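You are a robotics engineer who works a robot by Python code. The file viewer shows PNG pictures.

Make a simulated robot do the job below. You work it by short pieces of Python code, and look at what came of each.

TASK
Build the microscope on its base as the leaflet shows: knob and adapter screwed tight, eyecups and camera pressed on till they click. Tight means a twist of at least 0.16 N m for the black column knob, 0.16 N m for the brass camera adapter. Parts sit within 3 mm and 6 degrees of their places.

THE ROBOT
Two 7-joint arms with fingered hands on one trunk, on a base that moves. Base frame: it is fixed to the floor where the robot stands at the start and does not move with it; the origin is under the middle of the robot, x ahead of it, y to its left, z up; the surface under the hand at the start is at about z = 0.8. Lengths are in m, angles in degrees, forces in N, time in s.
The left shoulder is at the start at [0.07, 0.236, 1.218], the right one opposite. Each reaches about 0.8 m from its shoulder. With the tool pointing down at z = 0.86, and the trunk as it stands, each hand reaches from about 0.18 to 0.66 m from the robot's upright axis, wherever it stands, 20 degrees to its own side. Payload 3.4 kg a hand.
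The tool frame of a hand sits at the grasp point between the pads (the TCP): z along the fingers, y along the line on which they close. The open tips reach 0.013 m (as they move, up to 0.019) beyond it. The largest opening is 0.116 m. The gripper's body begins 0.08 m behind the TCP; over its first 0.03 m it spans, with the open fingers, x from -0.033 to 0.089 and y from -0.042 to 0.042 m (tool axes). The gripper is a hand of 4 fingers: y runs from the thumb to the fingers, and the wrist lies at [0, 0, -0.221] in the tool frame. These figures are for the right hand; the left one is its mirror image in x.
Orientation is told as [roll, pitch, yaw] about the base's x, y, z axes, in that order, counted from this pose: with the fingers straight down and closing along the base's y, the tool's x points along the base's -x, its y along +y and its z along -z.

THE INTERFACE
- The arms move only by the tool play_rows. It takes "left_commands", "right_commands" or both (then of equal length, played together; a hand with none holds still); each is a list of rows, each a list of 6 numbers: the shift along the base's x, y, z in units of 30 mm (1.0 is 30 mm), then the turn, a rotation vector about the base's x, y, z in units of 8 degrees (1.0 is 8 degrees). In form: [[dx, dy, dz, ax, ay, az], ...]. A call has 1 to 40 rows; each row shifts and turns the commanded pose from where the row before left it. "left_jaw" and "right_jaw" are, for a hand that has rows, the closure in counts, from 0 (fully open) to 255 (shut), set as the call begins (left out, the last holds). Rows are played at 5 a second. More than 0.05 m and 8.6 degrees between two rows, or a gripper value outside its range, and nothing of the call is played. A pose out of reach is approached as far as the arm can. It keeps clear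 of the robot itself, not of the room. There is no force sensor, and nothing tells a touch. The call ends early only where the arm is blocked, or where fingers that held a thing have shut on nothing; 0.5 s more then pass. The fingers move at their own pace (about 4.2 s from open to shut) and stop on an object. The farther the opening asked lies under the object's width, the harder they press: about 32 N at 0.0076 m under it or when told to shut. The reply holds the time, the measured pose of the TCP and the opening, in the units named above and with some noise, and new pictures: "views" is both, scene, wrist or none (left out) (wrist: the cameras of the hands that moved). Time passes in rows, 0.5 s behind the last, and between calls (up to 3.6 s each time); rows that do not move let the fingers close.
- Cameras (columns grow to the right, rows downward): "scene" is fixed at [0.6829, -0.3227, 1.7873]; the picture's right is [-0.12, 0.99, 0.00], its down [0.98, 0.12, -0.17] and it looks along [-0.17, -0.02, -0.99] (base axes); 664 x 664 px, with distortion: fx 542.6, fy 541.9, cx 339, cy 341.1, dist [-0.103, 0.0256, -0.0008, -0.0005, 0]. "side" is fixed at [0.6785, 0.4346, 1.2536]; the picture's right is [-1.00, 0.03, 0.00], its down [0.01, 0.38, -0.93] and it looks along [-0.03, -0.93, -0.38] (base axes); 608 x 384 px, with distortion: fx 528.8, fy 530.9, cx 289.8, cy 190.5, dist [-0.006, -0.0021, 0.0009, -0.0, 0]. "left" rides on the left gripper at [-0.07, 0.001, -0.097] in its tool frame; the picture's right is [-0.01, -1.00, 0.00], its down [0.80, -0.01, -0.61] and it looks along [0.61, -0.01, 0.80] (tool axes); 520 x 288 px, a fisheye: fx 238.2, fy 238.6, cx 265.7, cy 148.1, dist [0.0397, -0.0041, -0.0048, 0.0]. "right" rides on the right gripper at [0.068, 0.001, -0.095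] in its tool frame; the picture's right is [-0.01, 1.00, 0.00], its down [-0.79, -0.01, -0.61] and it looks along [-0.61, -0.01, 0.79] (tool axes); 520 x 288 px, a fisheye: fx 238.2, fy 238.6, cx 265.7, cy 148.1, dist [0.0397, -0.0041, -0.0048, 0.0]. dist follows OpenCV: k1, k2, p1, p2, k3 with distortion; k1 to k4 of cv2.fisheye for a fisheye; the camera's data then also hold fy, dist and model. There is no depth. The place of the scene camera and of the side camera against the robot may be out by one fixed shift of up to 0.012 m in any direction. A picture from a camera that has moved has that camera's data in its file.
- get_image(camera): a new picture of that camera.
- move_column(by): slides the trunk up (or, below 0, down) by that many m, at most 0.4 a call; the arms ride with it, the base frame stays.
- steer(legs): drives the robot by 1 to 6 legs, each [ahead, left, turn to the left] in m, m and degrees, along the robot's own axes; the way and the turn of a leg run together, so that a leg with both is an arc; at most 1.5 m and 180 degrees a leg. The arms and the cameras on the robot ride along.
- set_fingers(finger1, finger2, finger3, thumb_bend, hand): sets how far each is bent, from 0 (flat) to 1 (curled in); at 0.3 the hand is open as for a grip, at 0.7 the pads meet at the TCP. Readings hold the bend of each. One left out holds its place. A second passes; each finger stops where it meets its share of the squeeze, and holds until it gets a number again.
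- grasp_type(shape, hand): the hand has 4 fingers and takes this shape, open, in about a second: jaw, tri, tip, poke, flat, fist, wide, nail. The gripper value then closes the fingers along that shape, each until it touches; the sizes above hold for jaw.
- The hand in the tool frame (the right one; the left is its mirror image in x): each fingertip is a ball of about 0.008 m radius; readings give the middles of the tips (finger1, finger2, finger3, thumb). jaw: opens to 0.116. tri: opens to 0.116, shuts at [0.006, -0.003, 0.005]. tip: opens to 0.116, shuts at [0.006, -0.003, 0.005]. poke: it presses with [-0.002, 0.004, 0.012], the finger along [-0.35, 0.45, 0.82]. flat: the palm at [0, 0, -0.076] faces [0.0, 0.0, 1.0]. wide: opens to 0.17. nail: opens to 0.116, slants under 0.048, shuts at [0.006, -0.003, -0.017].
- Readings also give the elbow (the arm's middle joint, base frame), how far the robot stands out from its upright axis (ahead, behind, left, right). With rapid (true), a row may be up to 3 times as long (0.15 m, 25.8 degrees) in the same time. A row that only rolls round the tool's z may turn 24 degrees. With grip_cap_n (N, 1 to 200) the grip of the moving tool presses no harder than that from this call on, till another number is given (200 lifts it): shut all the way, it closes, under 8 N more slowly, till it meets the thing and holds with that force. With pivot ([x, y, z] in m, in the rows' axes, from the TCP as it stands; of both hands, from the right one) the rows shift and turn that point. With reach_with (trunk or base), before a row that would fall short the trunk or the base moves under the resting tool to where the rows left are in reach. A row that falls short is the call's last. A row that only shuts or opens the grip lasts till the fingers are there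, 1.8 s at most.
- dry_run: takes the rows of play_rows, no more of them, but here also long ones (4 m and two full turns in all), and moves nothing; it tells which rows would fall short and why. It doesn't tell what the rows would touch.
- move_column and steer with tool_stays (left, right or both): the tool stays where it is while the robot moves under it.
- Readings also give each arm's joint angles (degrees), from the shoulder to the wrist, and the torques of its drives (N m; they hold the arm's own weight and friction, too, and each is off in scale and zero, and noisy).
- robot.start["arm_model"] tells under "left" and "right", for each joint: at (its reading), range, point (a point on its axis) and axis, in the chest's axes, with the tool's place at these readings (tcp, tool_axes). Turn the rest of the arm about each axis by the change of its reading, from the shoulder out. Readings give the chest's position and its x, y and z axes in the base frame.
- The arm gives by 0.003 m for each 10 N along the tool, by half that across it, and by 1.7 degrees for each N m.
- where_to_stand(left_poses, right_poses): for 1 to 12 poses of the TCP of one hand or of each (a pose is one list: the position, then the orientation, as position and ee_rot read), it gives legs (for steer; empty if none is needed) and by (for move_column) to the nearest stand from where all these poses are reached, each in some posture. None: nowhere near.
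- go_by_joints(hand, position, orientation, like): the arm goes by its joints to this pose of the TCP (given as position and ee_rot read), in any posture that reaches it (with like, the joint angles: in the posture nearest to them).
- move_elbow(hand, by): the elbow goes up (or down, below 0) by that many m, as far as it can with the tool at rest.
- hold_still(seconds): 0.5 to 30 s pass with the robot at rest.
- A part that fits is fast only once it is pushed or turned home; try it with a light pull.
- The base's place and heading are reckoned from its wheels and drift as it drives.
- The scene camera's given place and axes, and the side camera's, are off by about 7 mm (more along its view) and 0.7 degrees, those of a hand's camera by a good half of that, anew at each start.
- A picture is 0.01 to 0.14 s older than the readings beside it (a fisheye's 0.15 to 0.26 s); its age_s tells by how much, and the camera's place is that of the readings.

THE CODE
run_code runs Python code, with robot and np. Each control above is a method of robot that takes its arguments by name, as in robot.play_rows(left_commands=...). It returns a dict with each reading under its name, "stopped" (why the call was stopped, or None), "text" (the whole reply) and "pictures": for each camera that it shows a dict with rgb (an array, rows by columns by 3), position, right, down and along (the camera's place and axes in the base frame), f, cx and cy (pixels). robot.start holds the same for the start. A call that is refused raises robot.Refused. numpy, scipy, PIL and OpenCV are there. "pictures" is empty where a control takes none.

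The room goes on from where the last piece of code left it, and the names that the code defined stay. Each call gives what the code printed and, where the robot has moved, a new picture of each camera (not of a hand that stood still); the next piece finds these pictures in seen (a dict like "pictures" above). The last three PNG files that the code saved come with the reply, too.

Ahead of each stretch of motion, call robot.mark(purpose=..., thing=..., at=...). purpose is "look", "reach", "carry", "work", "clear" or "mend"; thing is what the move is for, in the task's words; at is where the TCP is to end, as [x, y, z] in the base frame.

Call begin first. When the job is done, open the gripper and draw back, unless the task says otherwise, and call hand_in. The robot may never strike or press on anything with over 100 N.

Request:
begin()

```text
The code runs in /workdir/runs/start0.
t: 0.0
left_position: [0.4582, -0.0036, 1.0903]
left_ee_rot: [0.0, 0.1, 0.0]
left_width: 0.1159
left_shape: jaw
left_bend: [0.3, 0.3, 0.3, 0.3]
left_fingertips: [[-0.0193, 0.0658, 0.0051], [0.019, 0.0666, 0.0053], [0.0195, -0.0669, 0.0053], [-0.0195, -0.0657, 0.0047]]
left_joint angles: [89.8, 12.2, -72.9, 85.4, -91.6, 106.9, -17.0]
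left_joint torques: [15.77, -0.83, 8.69, 0.68, -0.02, -0.06, 0.03]
left_elbow: [0.3411, 0.2665, 1.2258]
right_position: [0.3581, -0.4433, 1.1443]
right_ee_rot: [0.1, 0.0, 0.1]
right_width: 0.1156
right_shape: jaw
right_bend: [0.3, 0.3, 0.3, 0.3]
right_fingertips: [[0.0186, 0.0658, 0.0049], [-0.0192, 0.0661, 0.005], [-0.0194, -0.0656, 0.0051], [0.0186, -0.066, 0.0051]]
right_joint angles: [50.1, 91.9, -23.3, 109.1, -79.5, 114.7, 110.3]
right_joint torques: [5.71, 6.4, 5.24, -1.02, 0.0, 0.08, -0.02]
right_elbow: [0.0901, -0.5079, 1.2356]
trunk travel left (down, up): [-0.724, 0.216]
robot x, y, heading: [0.0002, 0.0005, -0.3]
stands out: [0.554, 0.263, 0.333, 0.571]
chest position: [0.0029, -0.0021, 1.2185]
chest axes: [[1.0, 0.0, -0.0024], [0.0, 1.0, 0.0016], [0.0024, -0.0016, 1.0]]
at 0 s; pictures: scene, right, left, side
```

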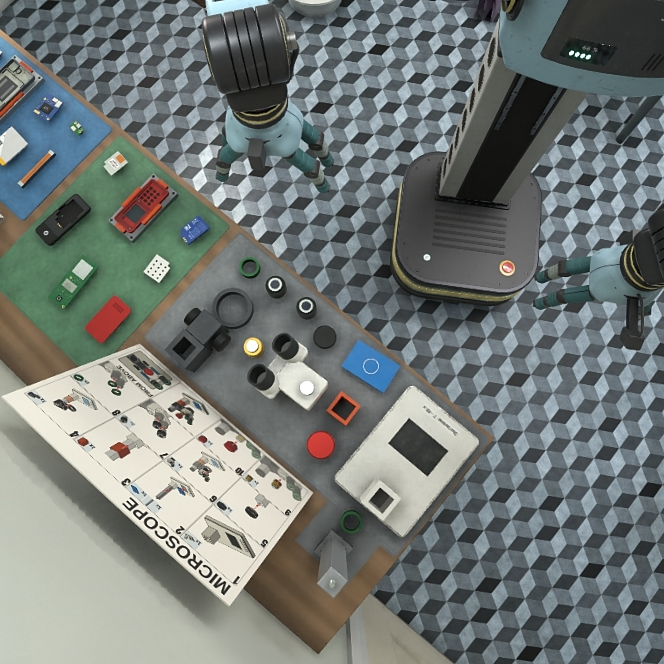

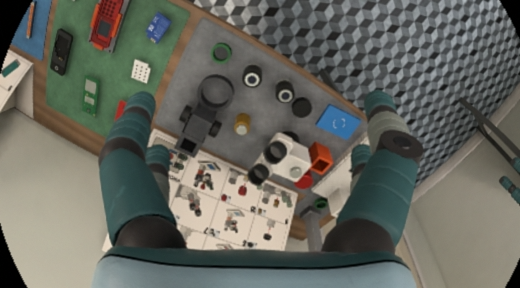

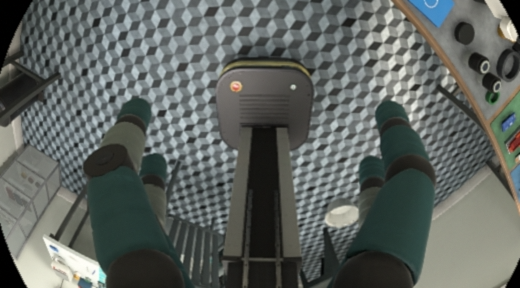

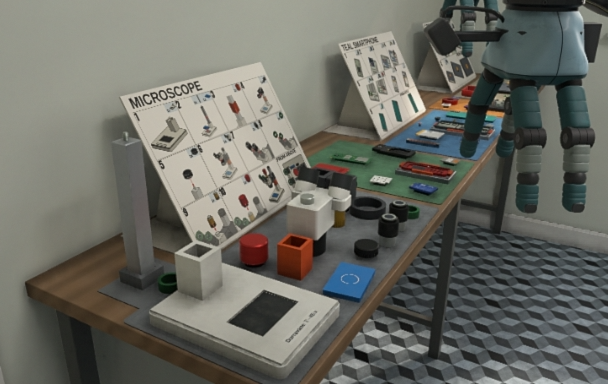

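```python
import cv2, os
from PIL import Image
print(os.getcwd())
print(robot.start.keys())
for k,v in robot.start['pictures'].items():
    print(k,{a:(b if a!='rgb' else b.shape) for a,b in v.items()})
print(robot.start['arm_model'])
def save(a,n,sc=1):
    if sc!=1: a=cv2.resize(a,None,fx=sc,fy=sc,interpolation=cv2.INTER_CUBIC)
    Image.fromarray(np.clip(a,0,255).astype(np.uint8)).save(n)
P0=robot.start['pictures']
s=P0['scene']['rgb']
save(s[330:620,0:330][::-1,::-1],'a.png',4)
save(s[220:620,130:510],'b.png',3)
save(P0['side']['rgb'][40:384,80:440],'c.png',3.5)
```

```text
/workdir/runs/start0
dict_keys(['stopped', 'text', 't', 'left_position', 'left_ee_rot', 'left_width', 'left_shape', 'left_bend', 'left_fingertips', 'left_joint angles', 'left_joint torques', 'left_elbow', 'right_position', 'right_ee_rot', 'right_width', 'right_shape', 'right_bend', 'right_fingertips', 'right_joint angles', 'right_joint torques', 'right_elbow', 'trunk travel left (down, up)', 'robot x, y, heading', 'stands out', 'chest position', 'chest axes', 'pictures', 'arm_model'])
scene {'position': array([ 0.6829, -0.3227,  1.7873]), 'right': array([-0.1224,  0.9925,  0.    ]), 'down': array([ 0.9782,  0.1207, -0.1689]), 'along': array([-0.1676, -0.0207, -0.9856]), 'f': 542.6, 'cx': 339.0, 'cy': 341.1, 'fy': 541.9, 'dist': array([-0.103 ,  0.0256, -0.0008, -0.0005,  0.    ]), 'model': 'radial', 'age_s': 0.041, 'rgb': (664, 664, 3)}
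right {'position': array([ 0.2899, -0.4421,  1.2399]), 'right': array([0.0088, 1.    , 0.0019]), 'down': array([ 0.7951, -0.0081,  0.6065]), 'along': array([ 0.6065, -0.0039, -0.7952]), 'f': 238.2, 'cx': 265.7, 'cy': 148.1, 'fy': 238.6, 'dist': array([ 0.0397, -0.0041, -0.0048,  0.    ]), 'model': 'fisheye', 'age_s': 0.207, 'rgb': (288, 520, 3)}
left {'position': array([ 0.529 , -0.0028,  1.1883]), 'right': array([ 0.0082, -1.    , -0.0025]), 'down': array([-0.7946, -0.0081,  0.6071]), 'along': array([-0.6071, -0.003 , -0.7947]), 'f': 238.2, 'cx': 265.7, 'cy': 148.1, 'fy': 238.6, 'dist': array([ 0.0397, -0.0041, -0.0048,  0.    ]), 'model': 'fisheye', 'age_s': 0.161, 'rgb': (288, 520, 3)}
side {'position': array([0.6785, 0.4346, 1.2536]), 'right': array([-0.9996,  0.0286,  0.    ]), 'down': array([ 0.0108,  0.3759, -0.9266]), 'along': array([-0.0265, -0.9262, -0.3761]), 'f': 528.8, 'cx': 289.8, 'cy': 190.5, 'fy': 530.9, 'dist': array([-0.006 , -0.0021,  0.0009, -0.    ,  0.    ]), 'model': 'radial', 'age_s': 0.046, 'rgb': (384, 608, 3)}
{'left': {'at': [89.82, 12.21, -72.91, 85.45, -91.64, 106.93, -17.04], 'range': [[-66.0, 170.0], [-23.0, 147.0], [-147.0, 147.0], [2.0, 144.0], [-164.0, 164.0], [-115.0, 115.0], [-172.0, 172.0]], 'point': [[0.0671, 0.1711, 0.0], [0.0671, 0.238, -0.0001], [0.1473, 0.2554, -0.0002], [0.3402, 0.2691, 0.0081], [0.3948, 0.1885, 0.0359], [0.4524, -0.0001, 0.0966], [0.4526, -0.0002, 0.0416]], 'axis': [[0.0, -1.0, 0.0016], [0.0007, 0.0016, 1.0], [-0.9774, -0.2115, 0.001], [0.0615, -0.2887, -0.9554], [-0.2793, 0.914, -0.2941], [0.9561, 0.2931, 0.003], [-0.0038, 0.0021, 1.0]], 'slides': [False, False, False, False, False, False, False], 'tcp': [0.4533, -0.0006, -0.1248], 'tool_axes': [[-1.0, -0.0001, -0.0038], [-0.0001, 1.0, -0.0021], [0.0038, -0.0021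, -1.0]]}, 'right': {'at': [50.1, 91.85, -23.29, 109.1, -79.46, 114.75, 110.27], 'range': [[-66.0, 170.0], [-23.0, 147.0], [-147.0, 147.0], [2.0, 144.0], [-164.0, 164.0], [-115.0, 115.0], [-172.0, 172.0]], 'point': [[0.0671, -0.1672, 0.0005], [0.0671, -0.2341, 0.0006], [0.065, -0.3161, 0.0025], [0.0858, -0.5078, 0.0197], [0.1761, -0.5044, 0.0655], [0.3516, -0.4392, 0.1524], [0.3518, -0.4393, 0.0974]], 'axis': [[0.0, -1.0, 0.0016], [-0.6397, -0.0012, -0.7687], [-0.0248, -0.9994, 0.0223], [-0.4528, 0.0311, 0.8911], [0.8503, 0.3157, 0.4211], [-0.3465, 0.938, -0.0035], [0.0037, -0.0023, -1.0]], 'slides': [False, False, False, False, False, False, False], 'tcp': [0.3524, -0.4397, -0.0691], 'tool_axes': [[-1.0, 0.0, -0.0037], [0.0, 1.0, -0.0023], [0.0037, -0.0023, -1.0]]}}
at 0 s; pictures: a.png, b.png, c.png
```

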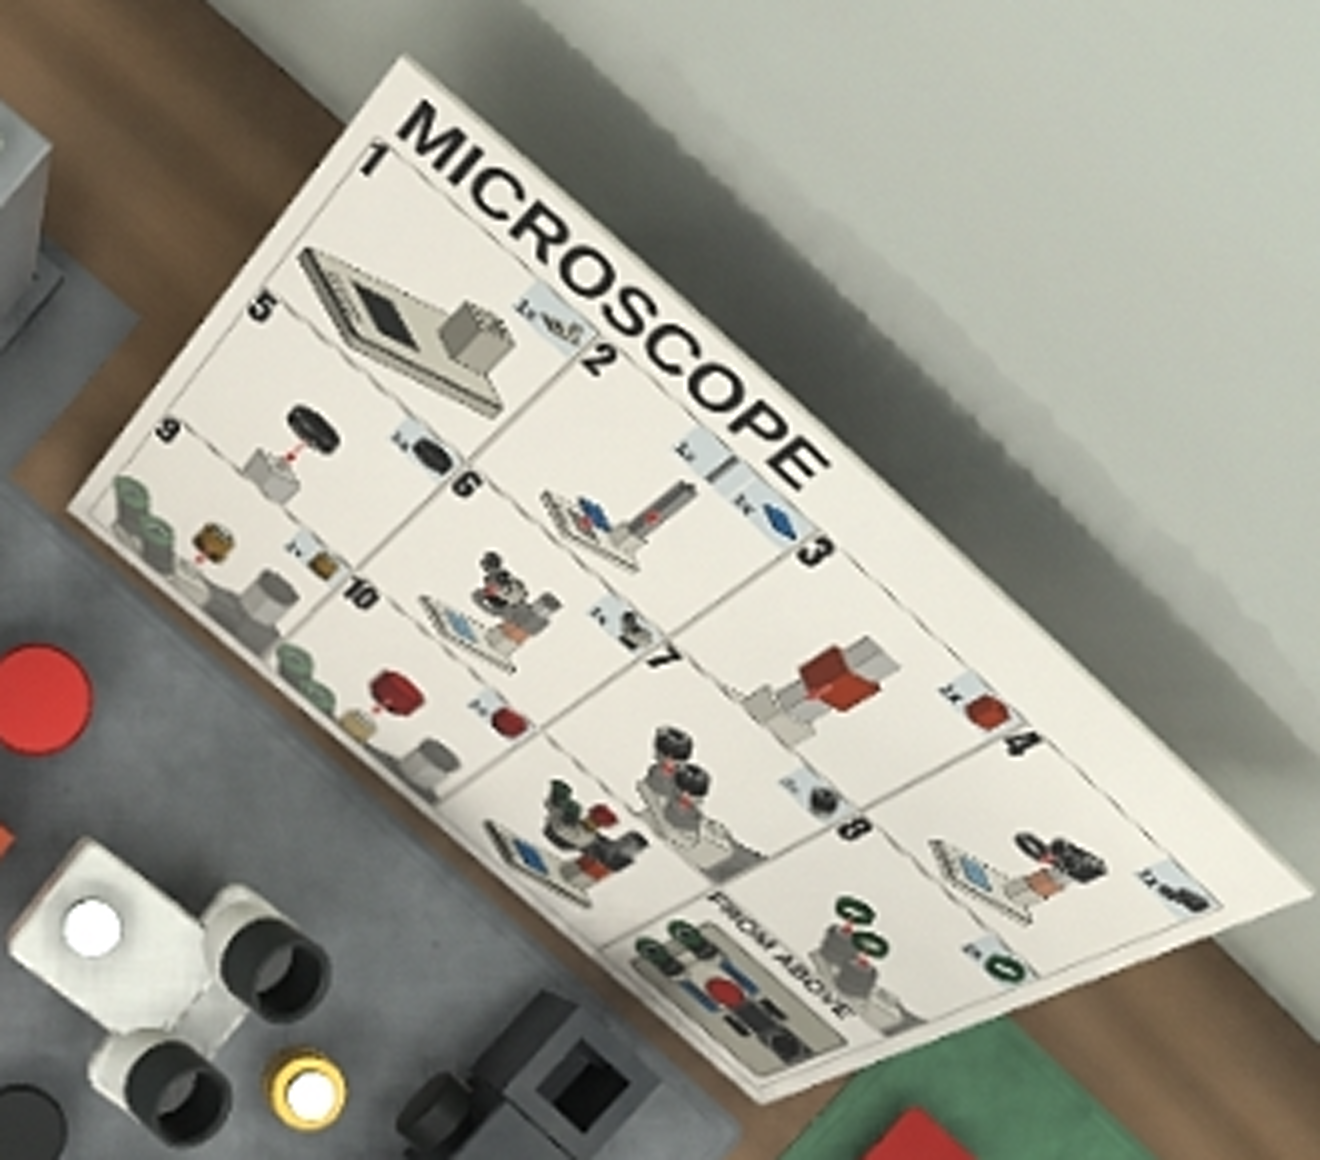

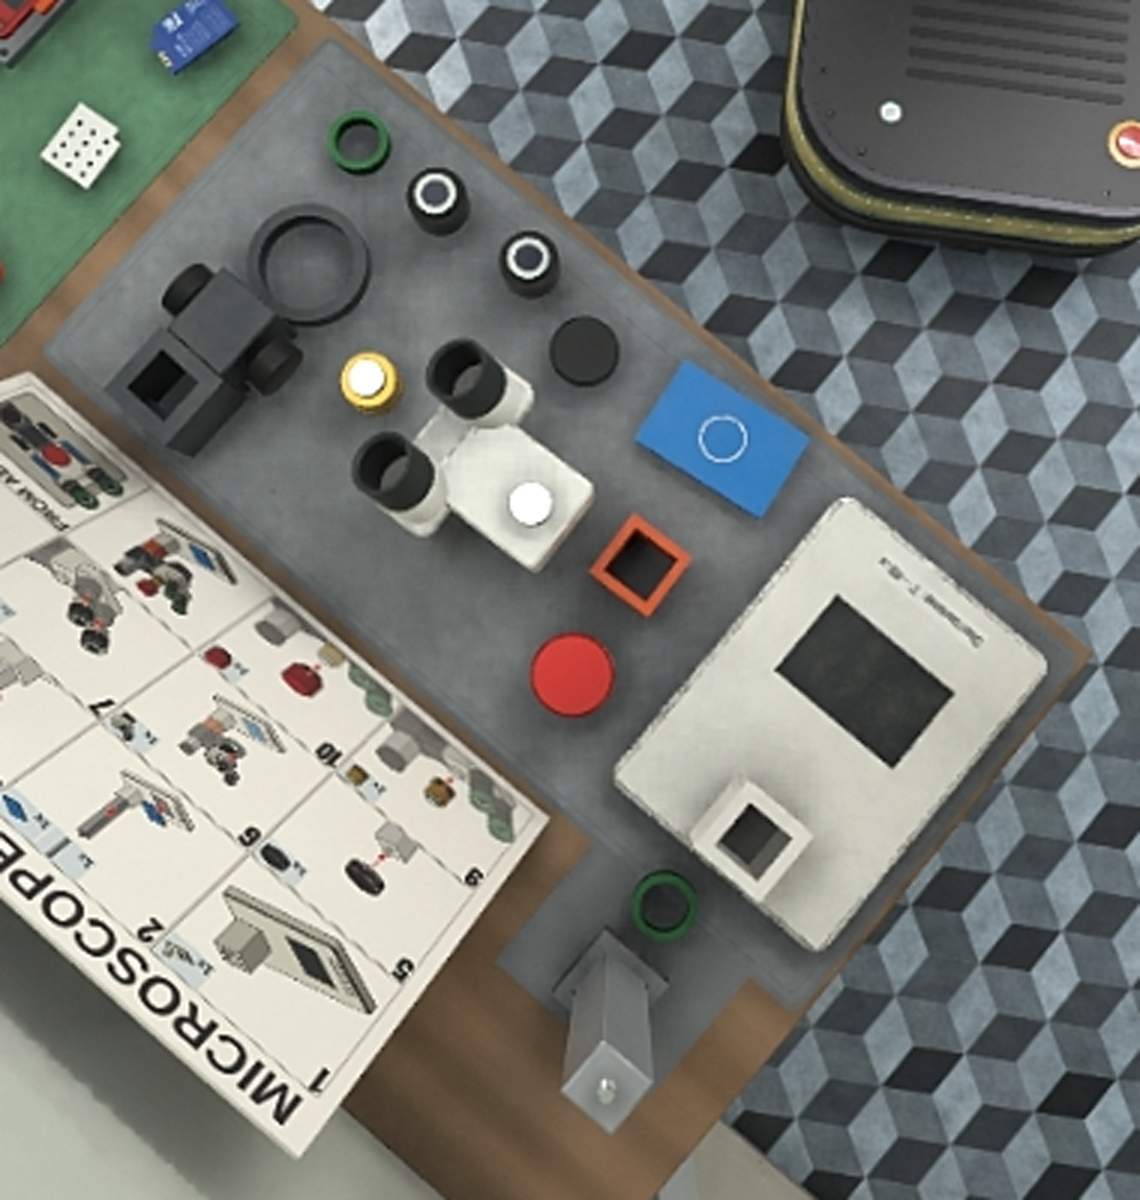

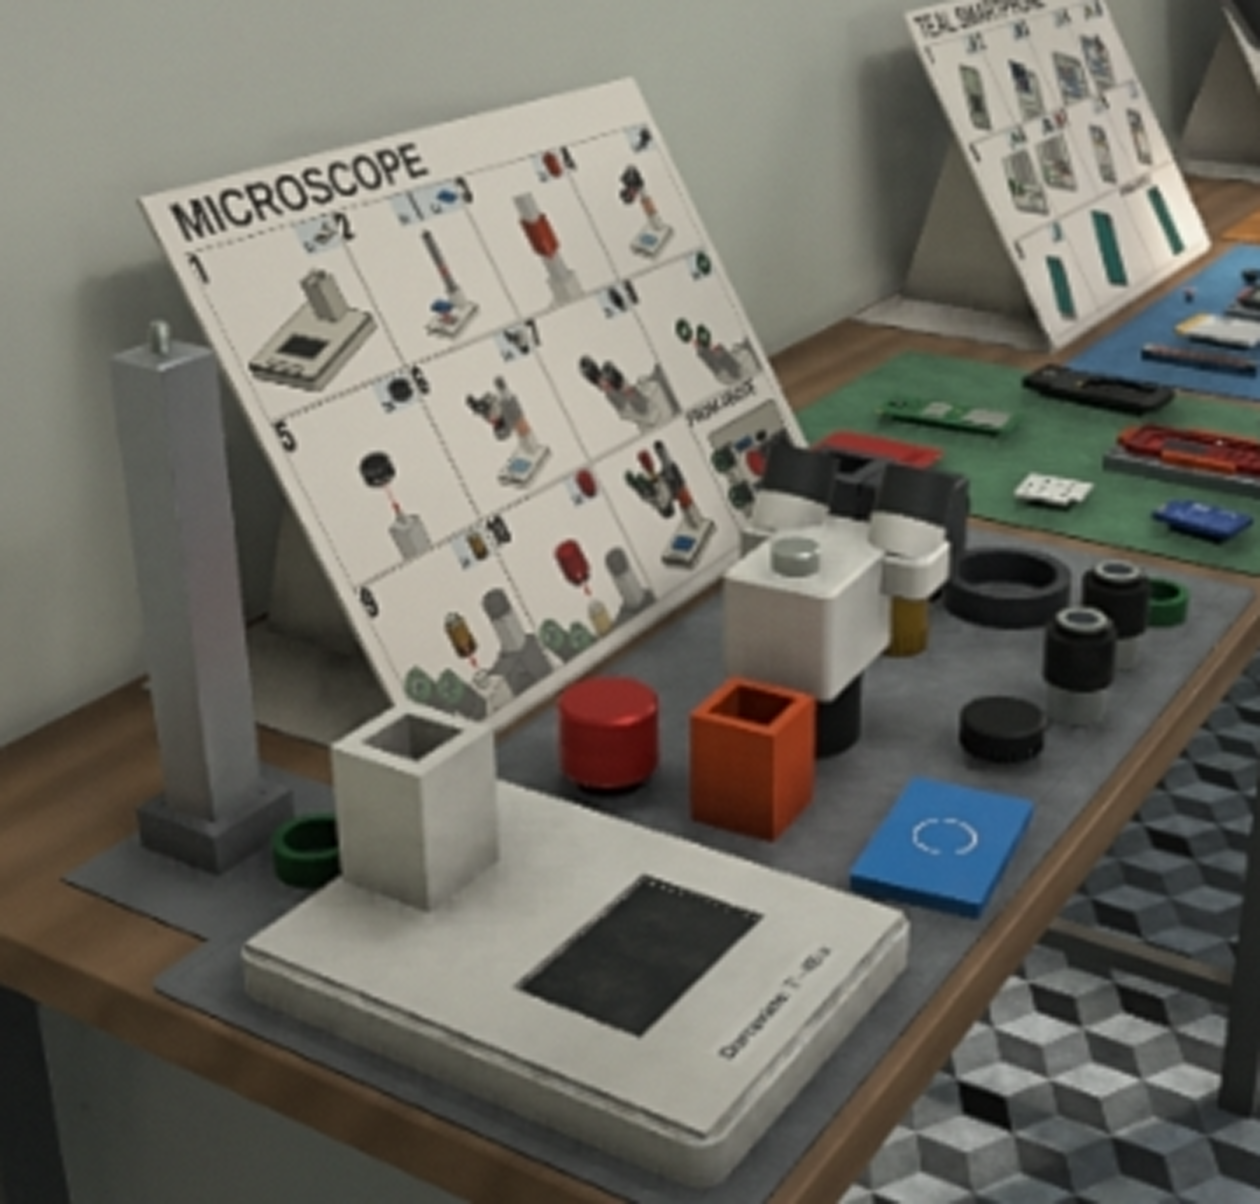

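```python
import time
def grab(cam,n=6):
    ims=[];
    for i in range(n):
        r=robot.get_image(camera=cam)
        p=r['pictures'][cam]; ims.append(p['rgb'].astype(np.float32))
    p=dict(p); p['rgb']=np.mean(ims,0); p['all']=ims
    return p
t0=time.time()
S0=grab('scene',10); D0=grab('side',10); R0=grab('right',6); L0=grab('left',2)
print(time.time()-t0)
r=robot.get_image(camera='scene'); print(r.keys(), r['text'])
print(np.std(S0['all'],0).mean(),np.std(D0['all'],0).mean())
def rect(im,pts,W,H):
    M=cv2.getPerspectiveTransform(np.float32(pts),np.float32([[0,0],[W,0],[W,H],[0,H]]))
    return cv2.warpPerspective(im,M,(W,H),flags=cv2.INTER_LANCZOS4)
save(rect(S0['rgb'],[[229,606],[1.5,397],[139,343.5],[313,492.5]],1600,1200),'a.png')
save(rect(D0['rgb'],[[120,96],[260.5,62],[315,176],[195,256]],1600,1200),'b.png')
save(R0['rgb'][20:280,120:400],'c.png',4.5)
```

```text
17.531716346740723
dict_keys(['stopped', 'text', 'taken', 'pictures']) taken
0.7557617 0.70585126
at 0 s; pictures: a.png, b.png, c.png
```

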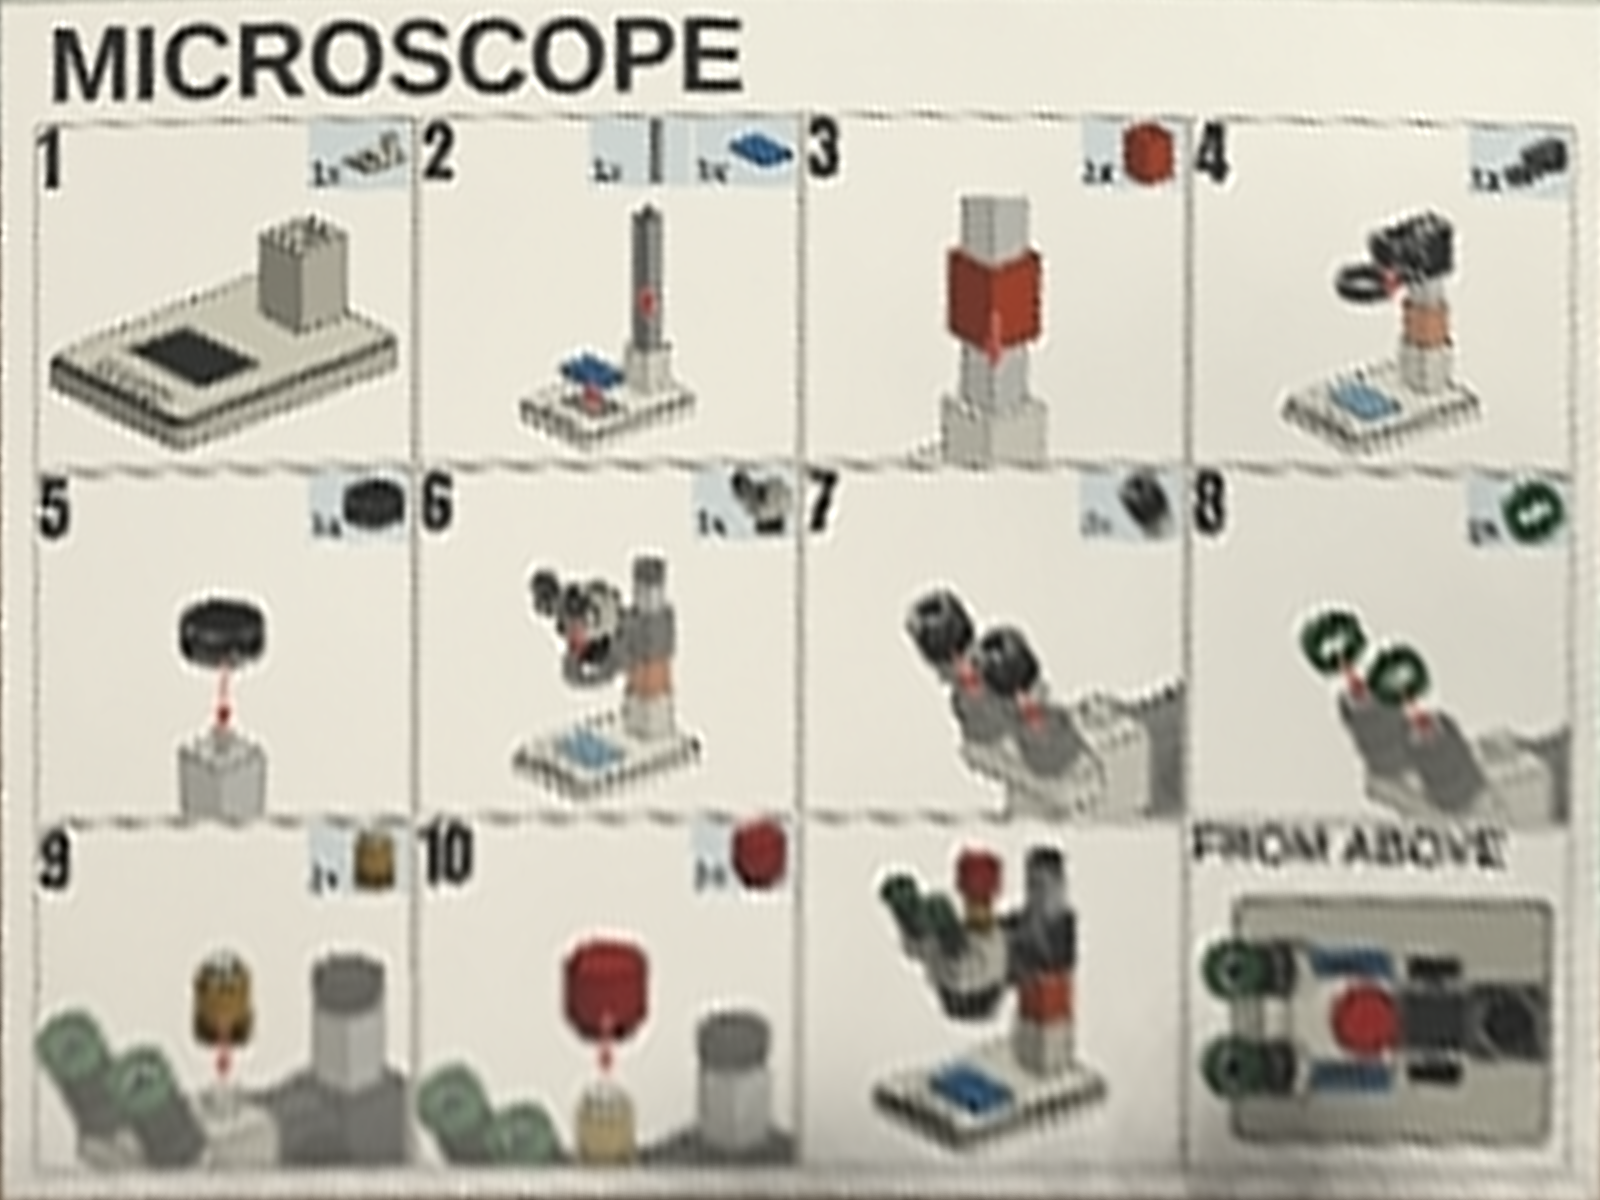

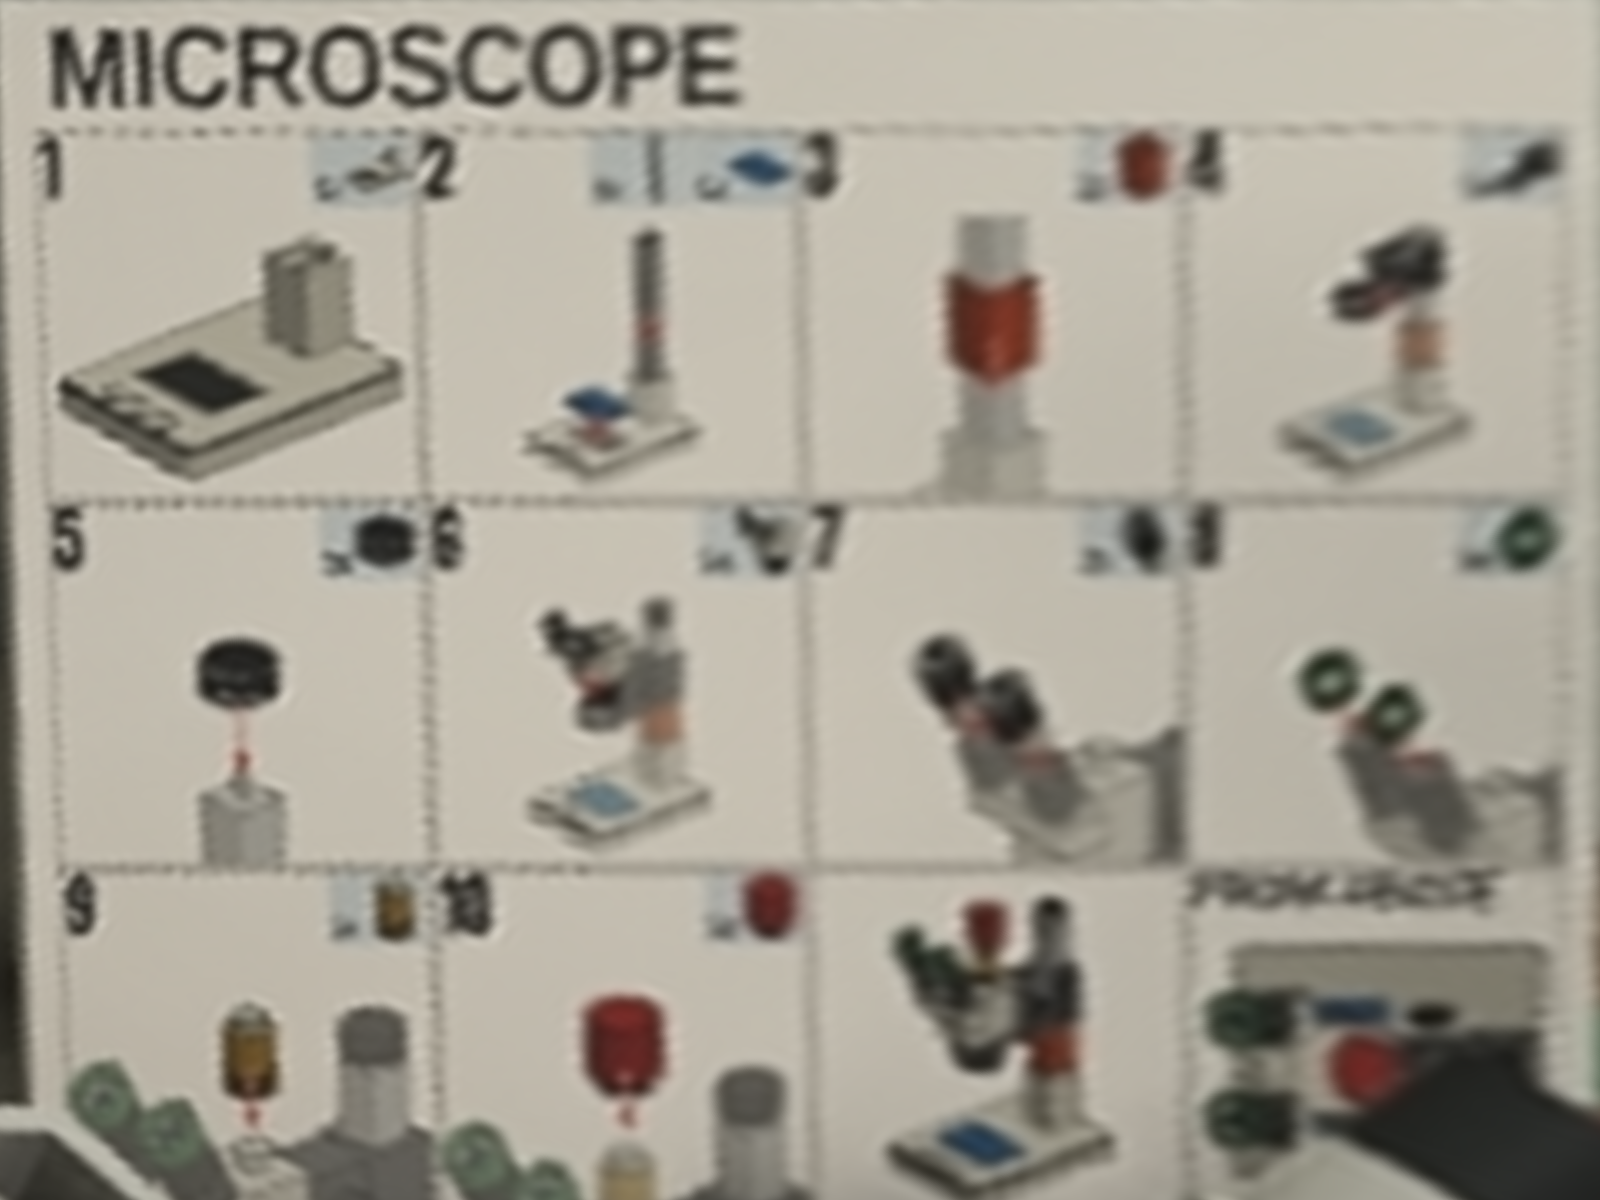

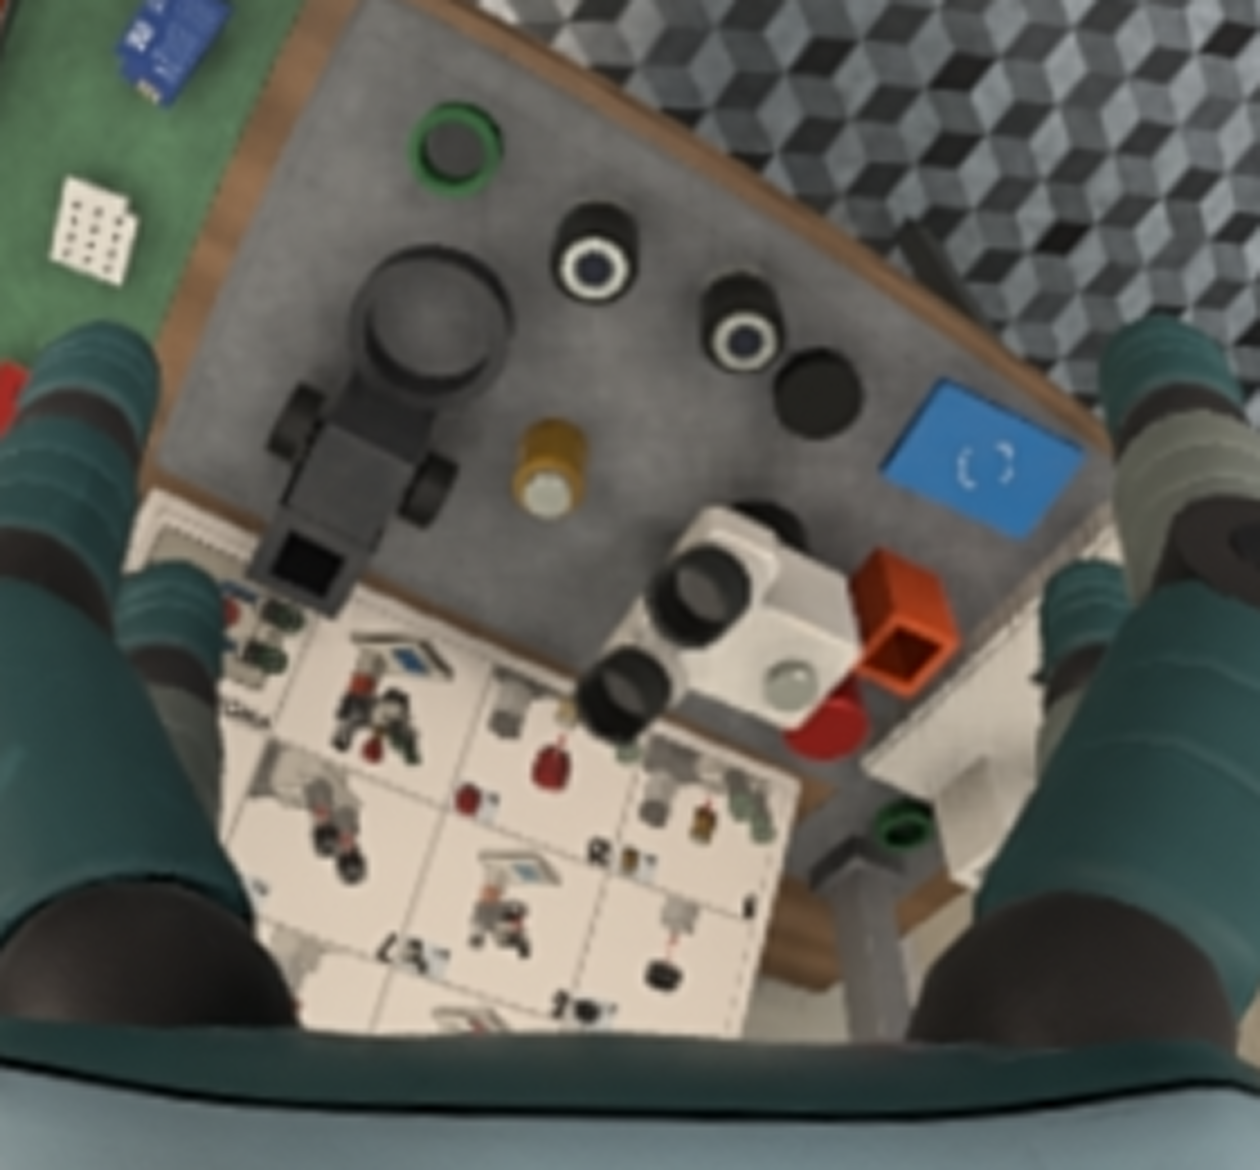

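```python
from scipy.spatial.transform import Rotation as Rot
from scipy.optimize import least_squares
np.set_printoptions(precision=4,suppress=True,linewidth=160)
class Cam:
    def __init__(s,p,R=None,t=None):
        s.p=p; s.K=np.array([[p['f'],0,p['cx']],[0,p['fy'],p['cy']],[0,0,1.]]); s.d=np.array(p['dist'],float); s.fish=p['model']=='fisheye'
        if R is None:
            R=np.array([p['right'],p['down'],p['along']]).T
            u,_,vt=np.linalg.svd(R); R=u@vt
        s.R=R; s.t=np.array(p['position'],float) if t is None else t
        s.im=np.asarray(p['rgb'],np.float32)
    def adj(s,x):  # x: shift(3) world, rotvec(3) world
        return Cam(s.p,Rot.from_rotvec(x[3:6]).as_matrix()@s.R,s.t+x[:3])
    def proj(s,X):
        X=np.asarray(X,float); sh=X.shape[:-1]; c=(X.reshape(-1,3)-s.t)@s.R
        if s.fish:
            r=np.hypot(c[:,0],c[:,1])+1e-12; th=np.arctan2(r,c[:,2]); k=s.d
            td=th*(1+k[0]*th**2+k[1]*th**4+k[2]*th**6+k[3]*th**8); x=c[:,0]/r*td; y=c[:,1]/r*td
        else:
            a=c[:,0]/c[:,2]; b=c[:,1]/c[:,2]; r2=a*a+b*b; k=s.d; g=1+k[0]*r2+k[1]*r2**2+k[4]*r2**3
            x=a*g+2*k[2]*a*b+k[3]*(r2+2*a*a); y=b*g+k[2]*(r2+2*b*b)+2*k[3]*a*b
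        return np.stack([s.K[0,0]*x+s.K[0,2],s.K[1,1]*y+s.K[1,2]],-1).reshape(sh+(2,))
    def ray(s,uv):
        uv=np.asarray(uv,float).reshape(-1,1,2)
        if s.fish:
            x=(uv[:,0,0]-s.K[0,2])/s.K[0,0]; y=(uv[:,0,1]-s.K[1,2])/s.K[1,1]; td=np.hypot(x,y)+1e-12; th=td.copy(); k=s.d
            for i in range(20): th=td/(1+k[0]*th**2+k[1]*th**4+k[2]*th**6)
            d=np.c_[x/td*np.sin(th),y/td*np.sin(th),np.cos(th)]
        else:
            n=cv2.undistortPointsIter(uv,s.K,s.d,None,None,(3,50,1e-9))[:,0] if hasattr(cv2,'undistortPointsIter') else cv2.undistortPoints(uv,s.K,s.d)[:,0]
            d=np.c_[n,np.ones(len(n))]
        d=d@s.R.T; return d/np.linalg.norm(d,axis=1,keepdims=True)
    def onz(s,uv,z):
        d=s.ray(uv); return np.squeeze(s.t+d*((z-s.t[2])/d[:,2])[:,None])
def tri(*obs):
    A=np.zeros((3,3));b=np.zeros(3)
    for c,uv in obs:
        d=c.ray(uv)[0]; M=np.eye(3)-np.outer(d,d); A+=M; b+=M@c.t
    X=np.linalg.solve(A,b); return X,[np.round(c.proj(X)-uv,1) for c,uv in obs]
def zoom(im,x0,y0,x1,y1,sc,name=None,gam=1.0,lines=(),pts=(),step=10,gain=1):
    if isinstance(im,Cam): im=im.im
    W=int((x1-x0)*sc);H=int((y1-y0)*sc)
    M=np.array([[sc,0,-x0*sc],[0,sc,-y0*sc]],float)
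    o=cv2.warpAffine(np.asarray(im,np.float32),M,(W,H),flags=cv2.INTER_CUBIC)
    o=(255*np.clip(o*gain/255,0,1)**gam).astype(np.uint8).copy()
    for x in range(int(np.ceil(x0/step)*step),int(x1),step):
        X=int((x-x0)*sc); cv2.line(o,(X,0),(X,8),(255,255,0),1); cv2.putText(o,str(x),(X-12,20),0,0.4,(255,255,0),1)
        for y in range(int(np.ceil(y0/step)*step),int(y1),step):
            cv2.circle(o,(X,int((y-y0)*sc)),1,(0,255,255),-1)
    for y in range(int(np.ceil(y0/step)*step),int(y1),step):
        Y=int((y-y0)*sc); cv2.line(o,(0,Y),(8,Y),(255,255,0),1); cv2.putText(o,str(y),(10,Y+4),0,0.4,(255,255,0),1)
    for L in lines:
        q=((np.asarray(L)-[x0,y0])*sc*16).astype(np.int32); cv2.polylines(o,[q],False,(255,0,255),1,cv2.LINE_AA,4)
    for p in pts:
        q=((np.asarray(p)-[x0,y0])*sc).astype(int); cv2.drawMarker(o,(int(q[0]),int(q[1])),(255,0,0),cv2.MARKER_CROSS,9,1)
    if name: Image.fromarray(o).save(name)
    return o
cS,cD,cR=Cam(S0),Cam(D0),Cam(R0)
zoom(cS,305,375,495,605,6,'a.png')
zoom(cD,95,120,345,384,5,'b.png',gam=0.8)
zoom(cD,230,155,430,310,7,'c.png',gam=0.7)
```

```text
at 0 s; pictures: a.png, b.png, c.png
```

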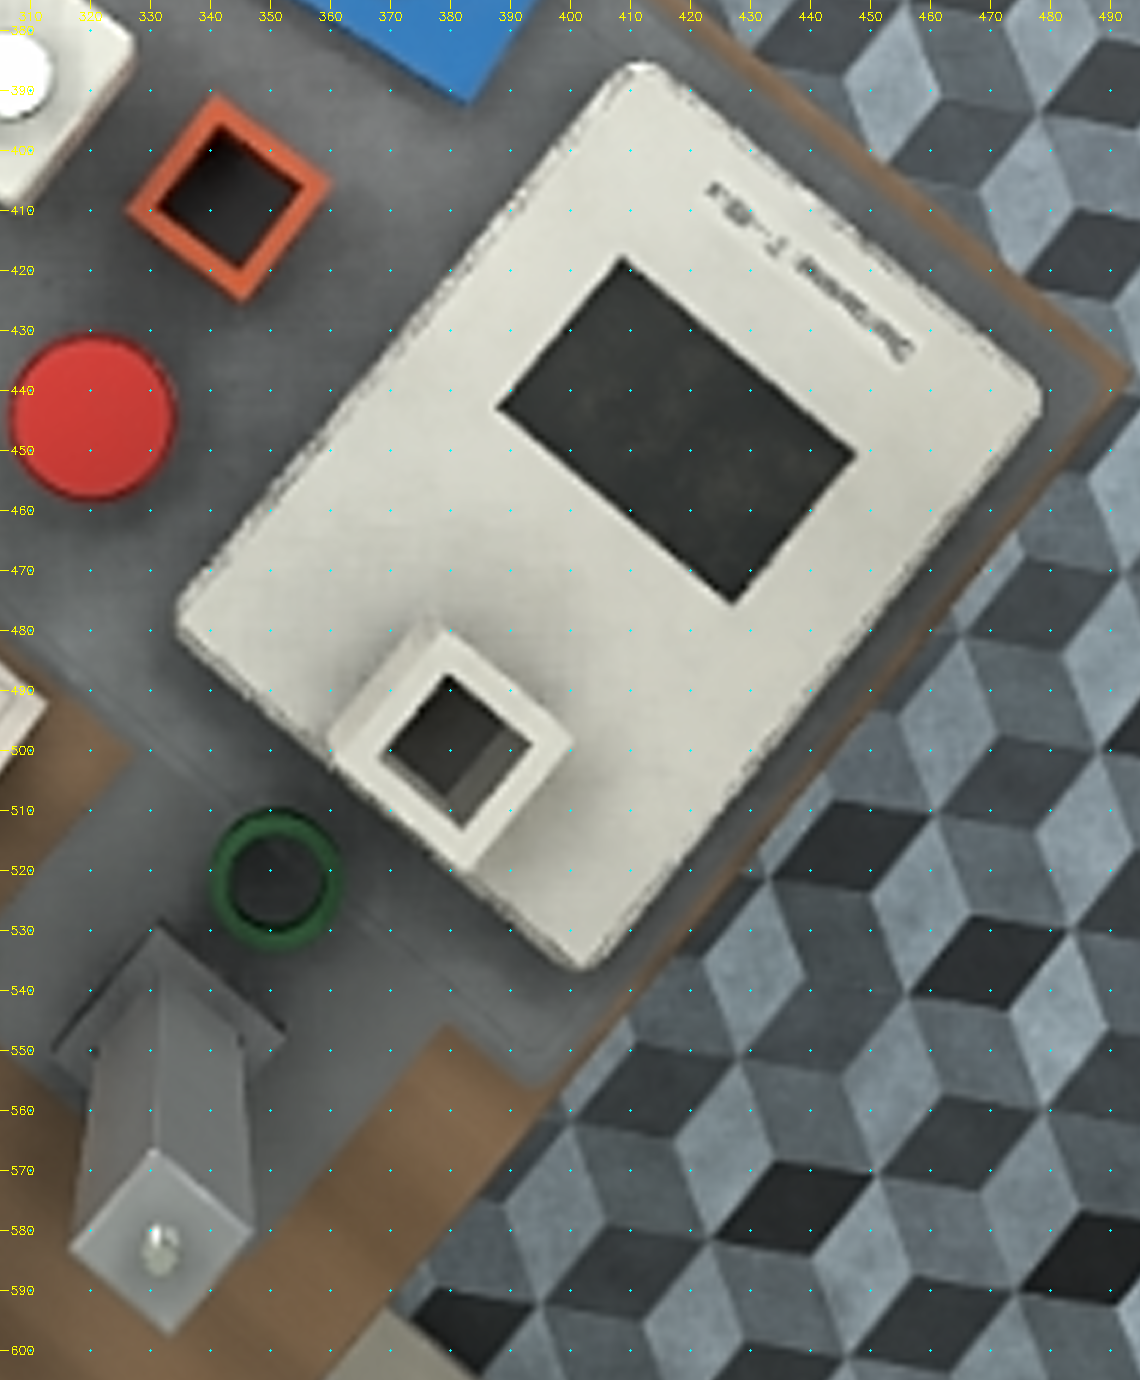

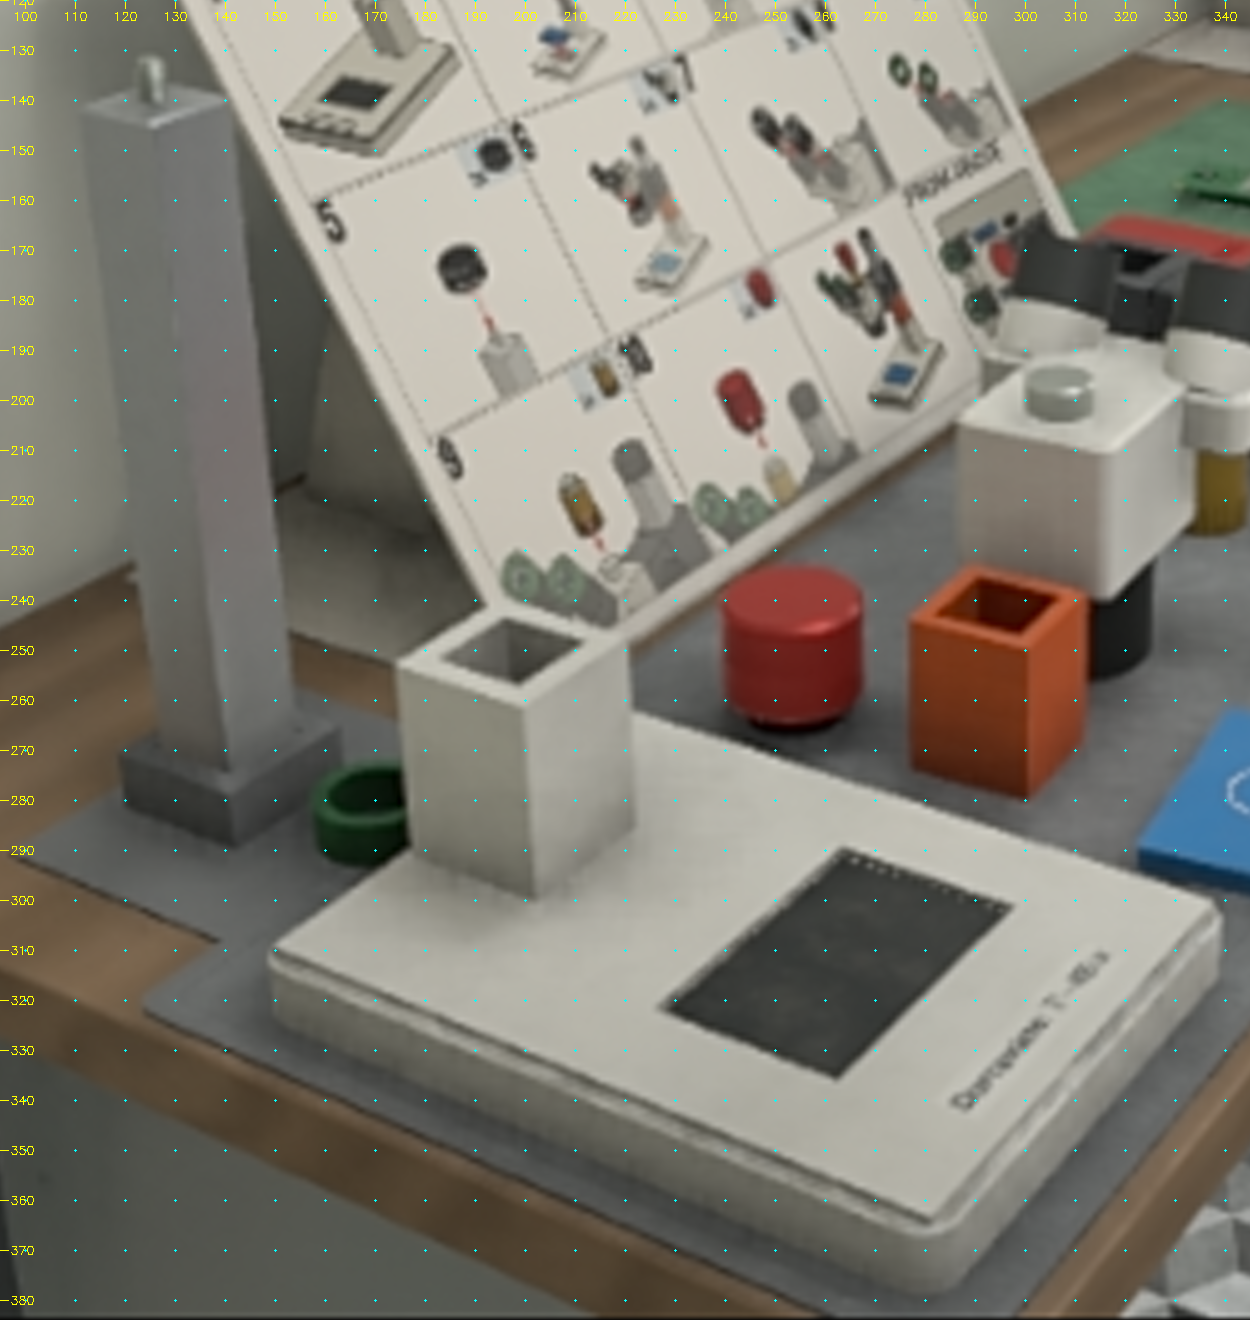

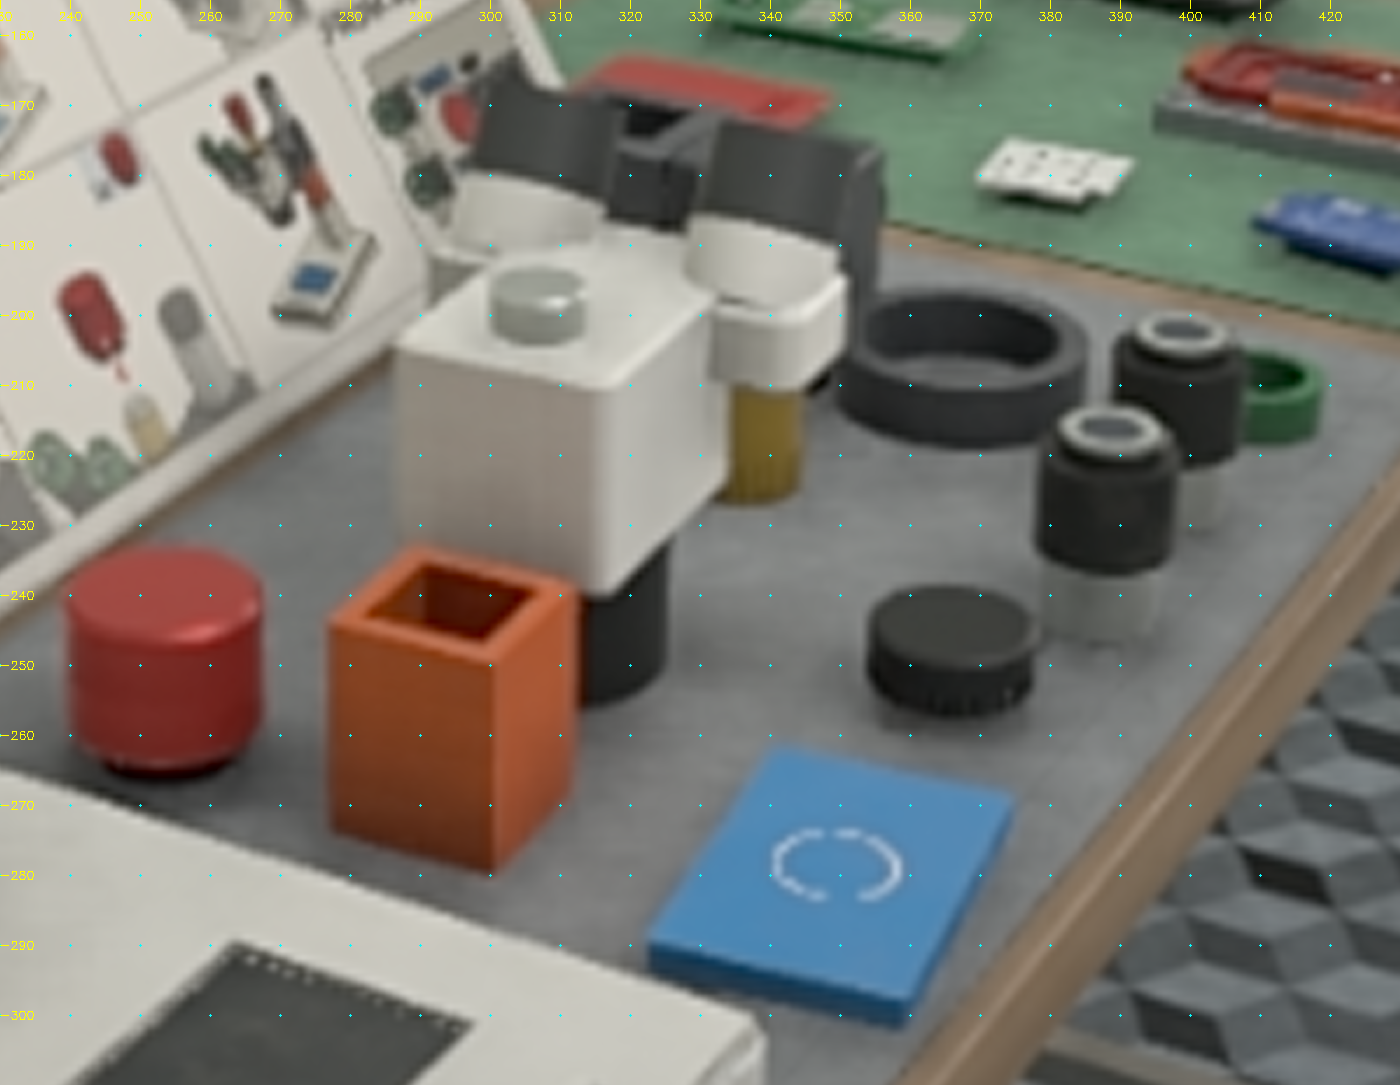

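```python
zoom(cS,160,245,300,385,9,'a.png',gam=0.65)
zoom(cS,240,285,410,470,7,'b.png',gam=0.8)
zoom(cR,170,30,370,230,7,'c.png',gam=0.7)
```

```text
at 0 s; pictures: a.png, b.png, c.png
```

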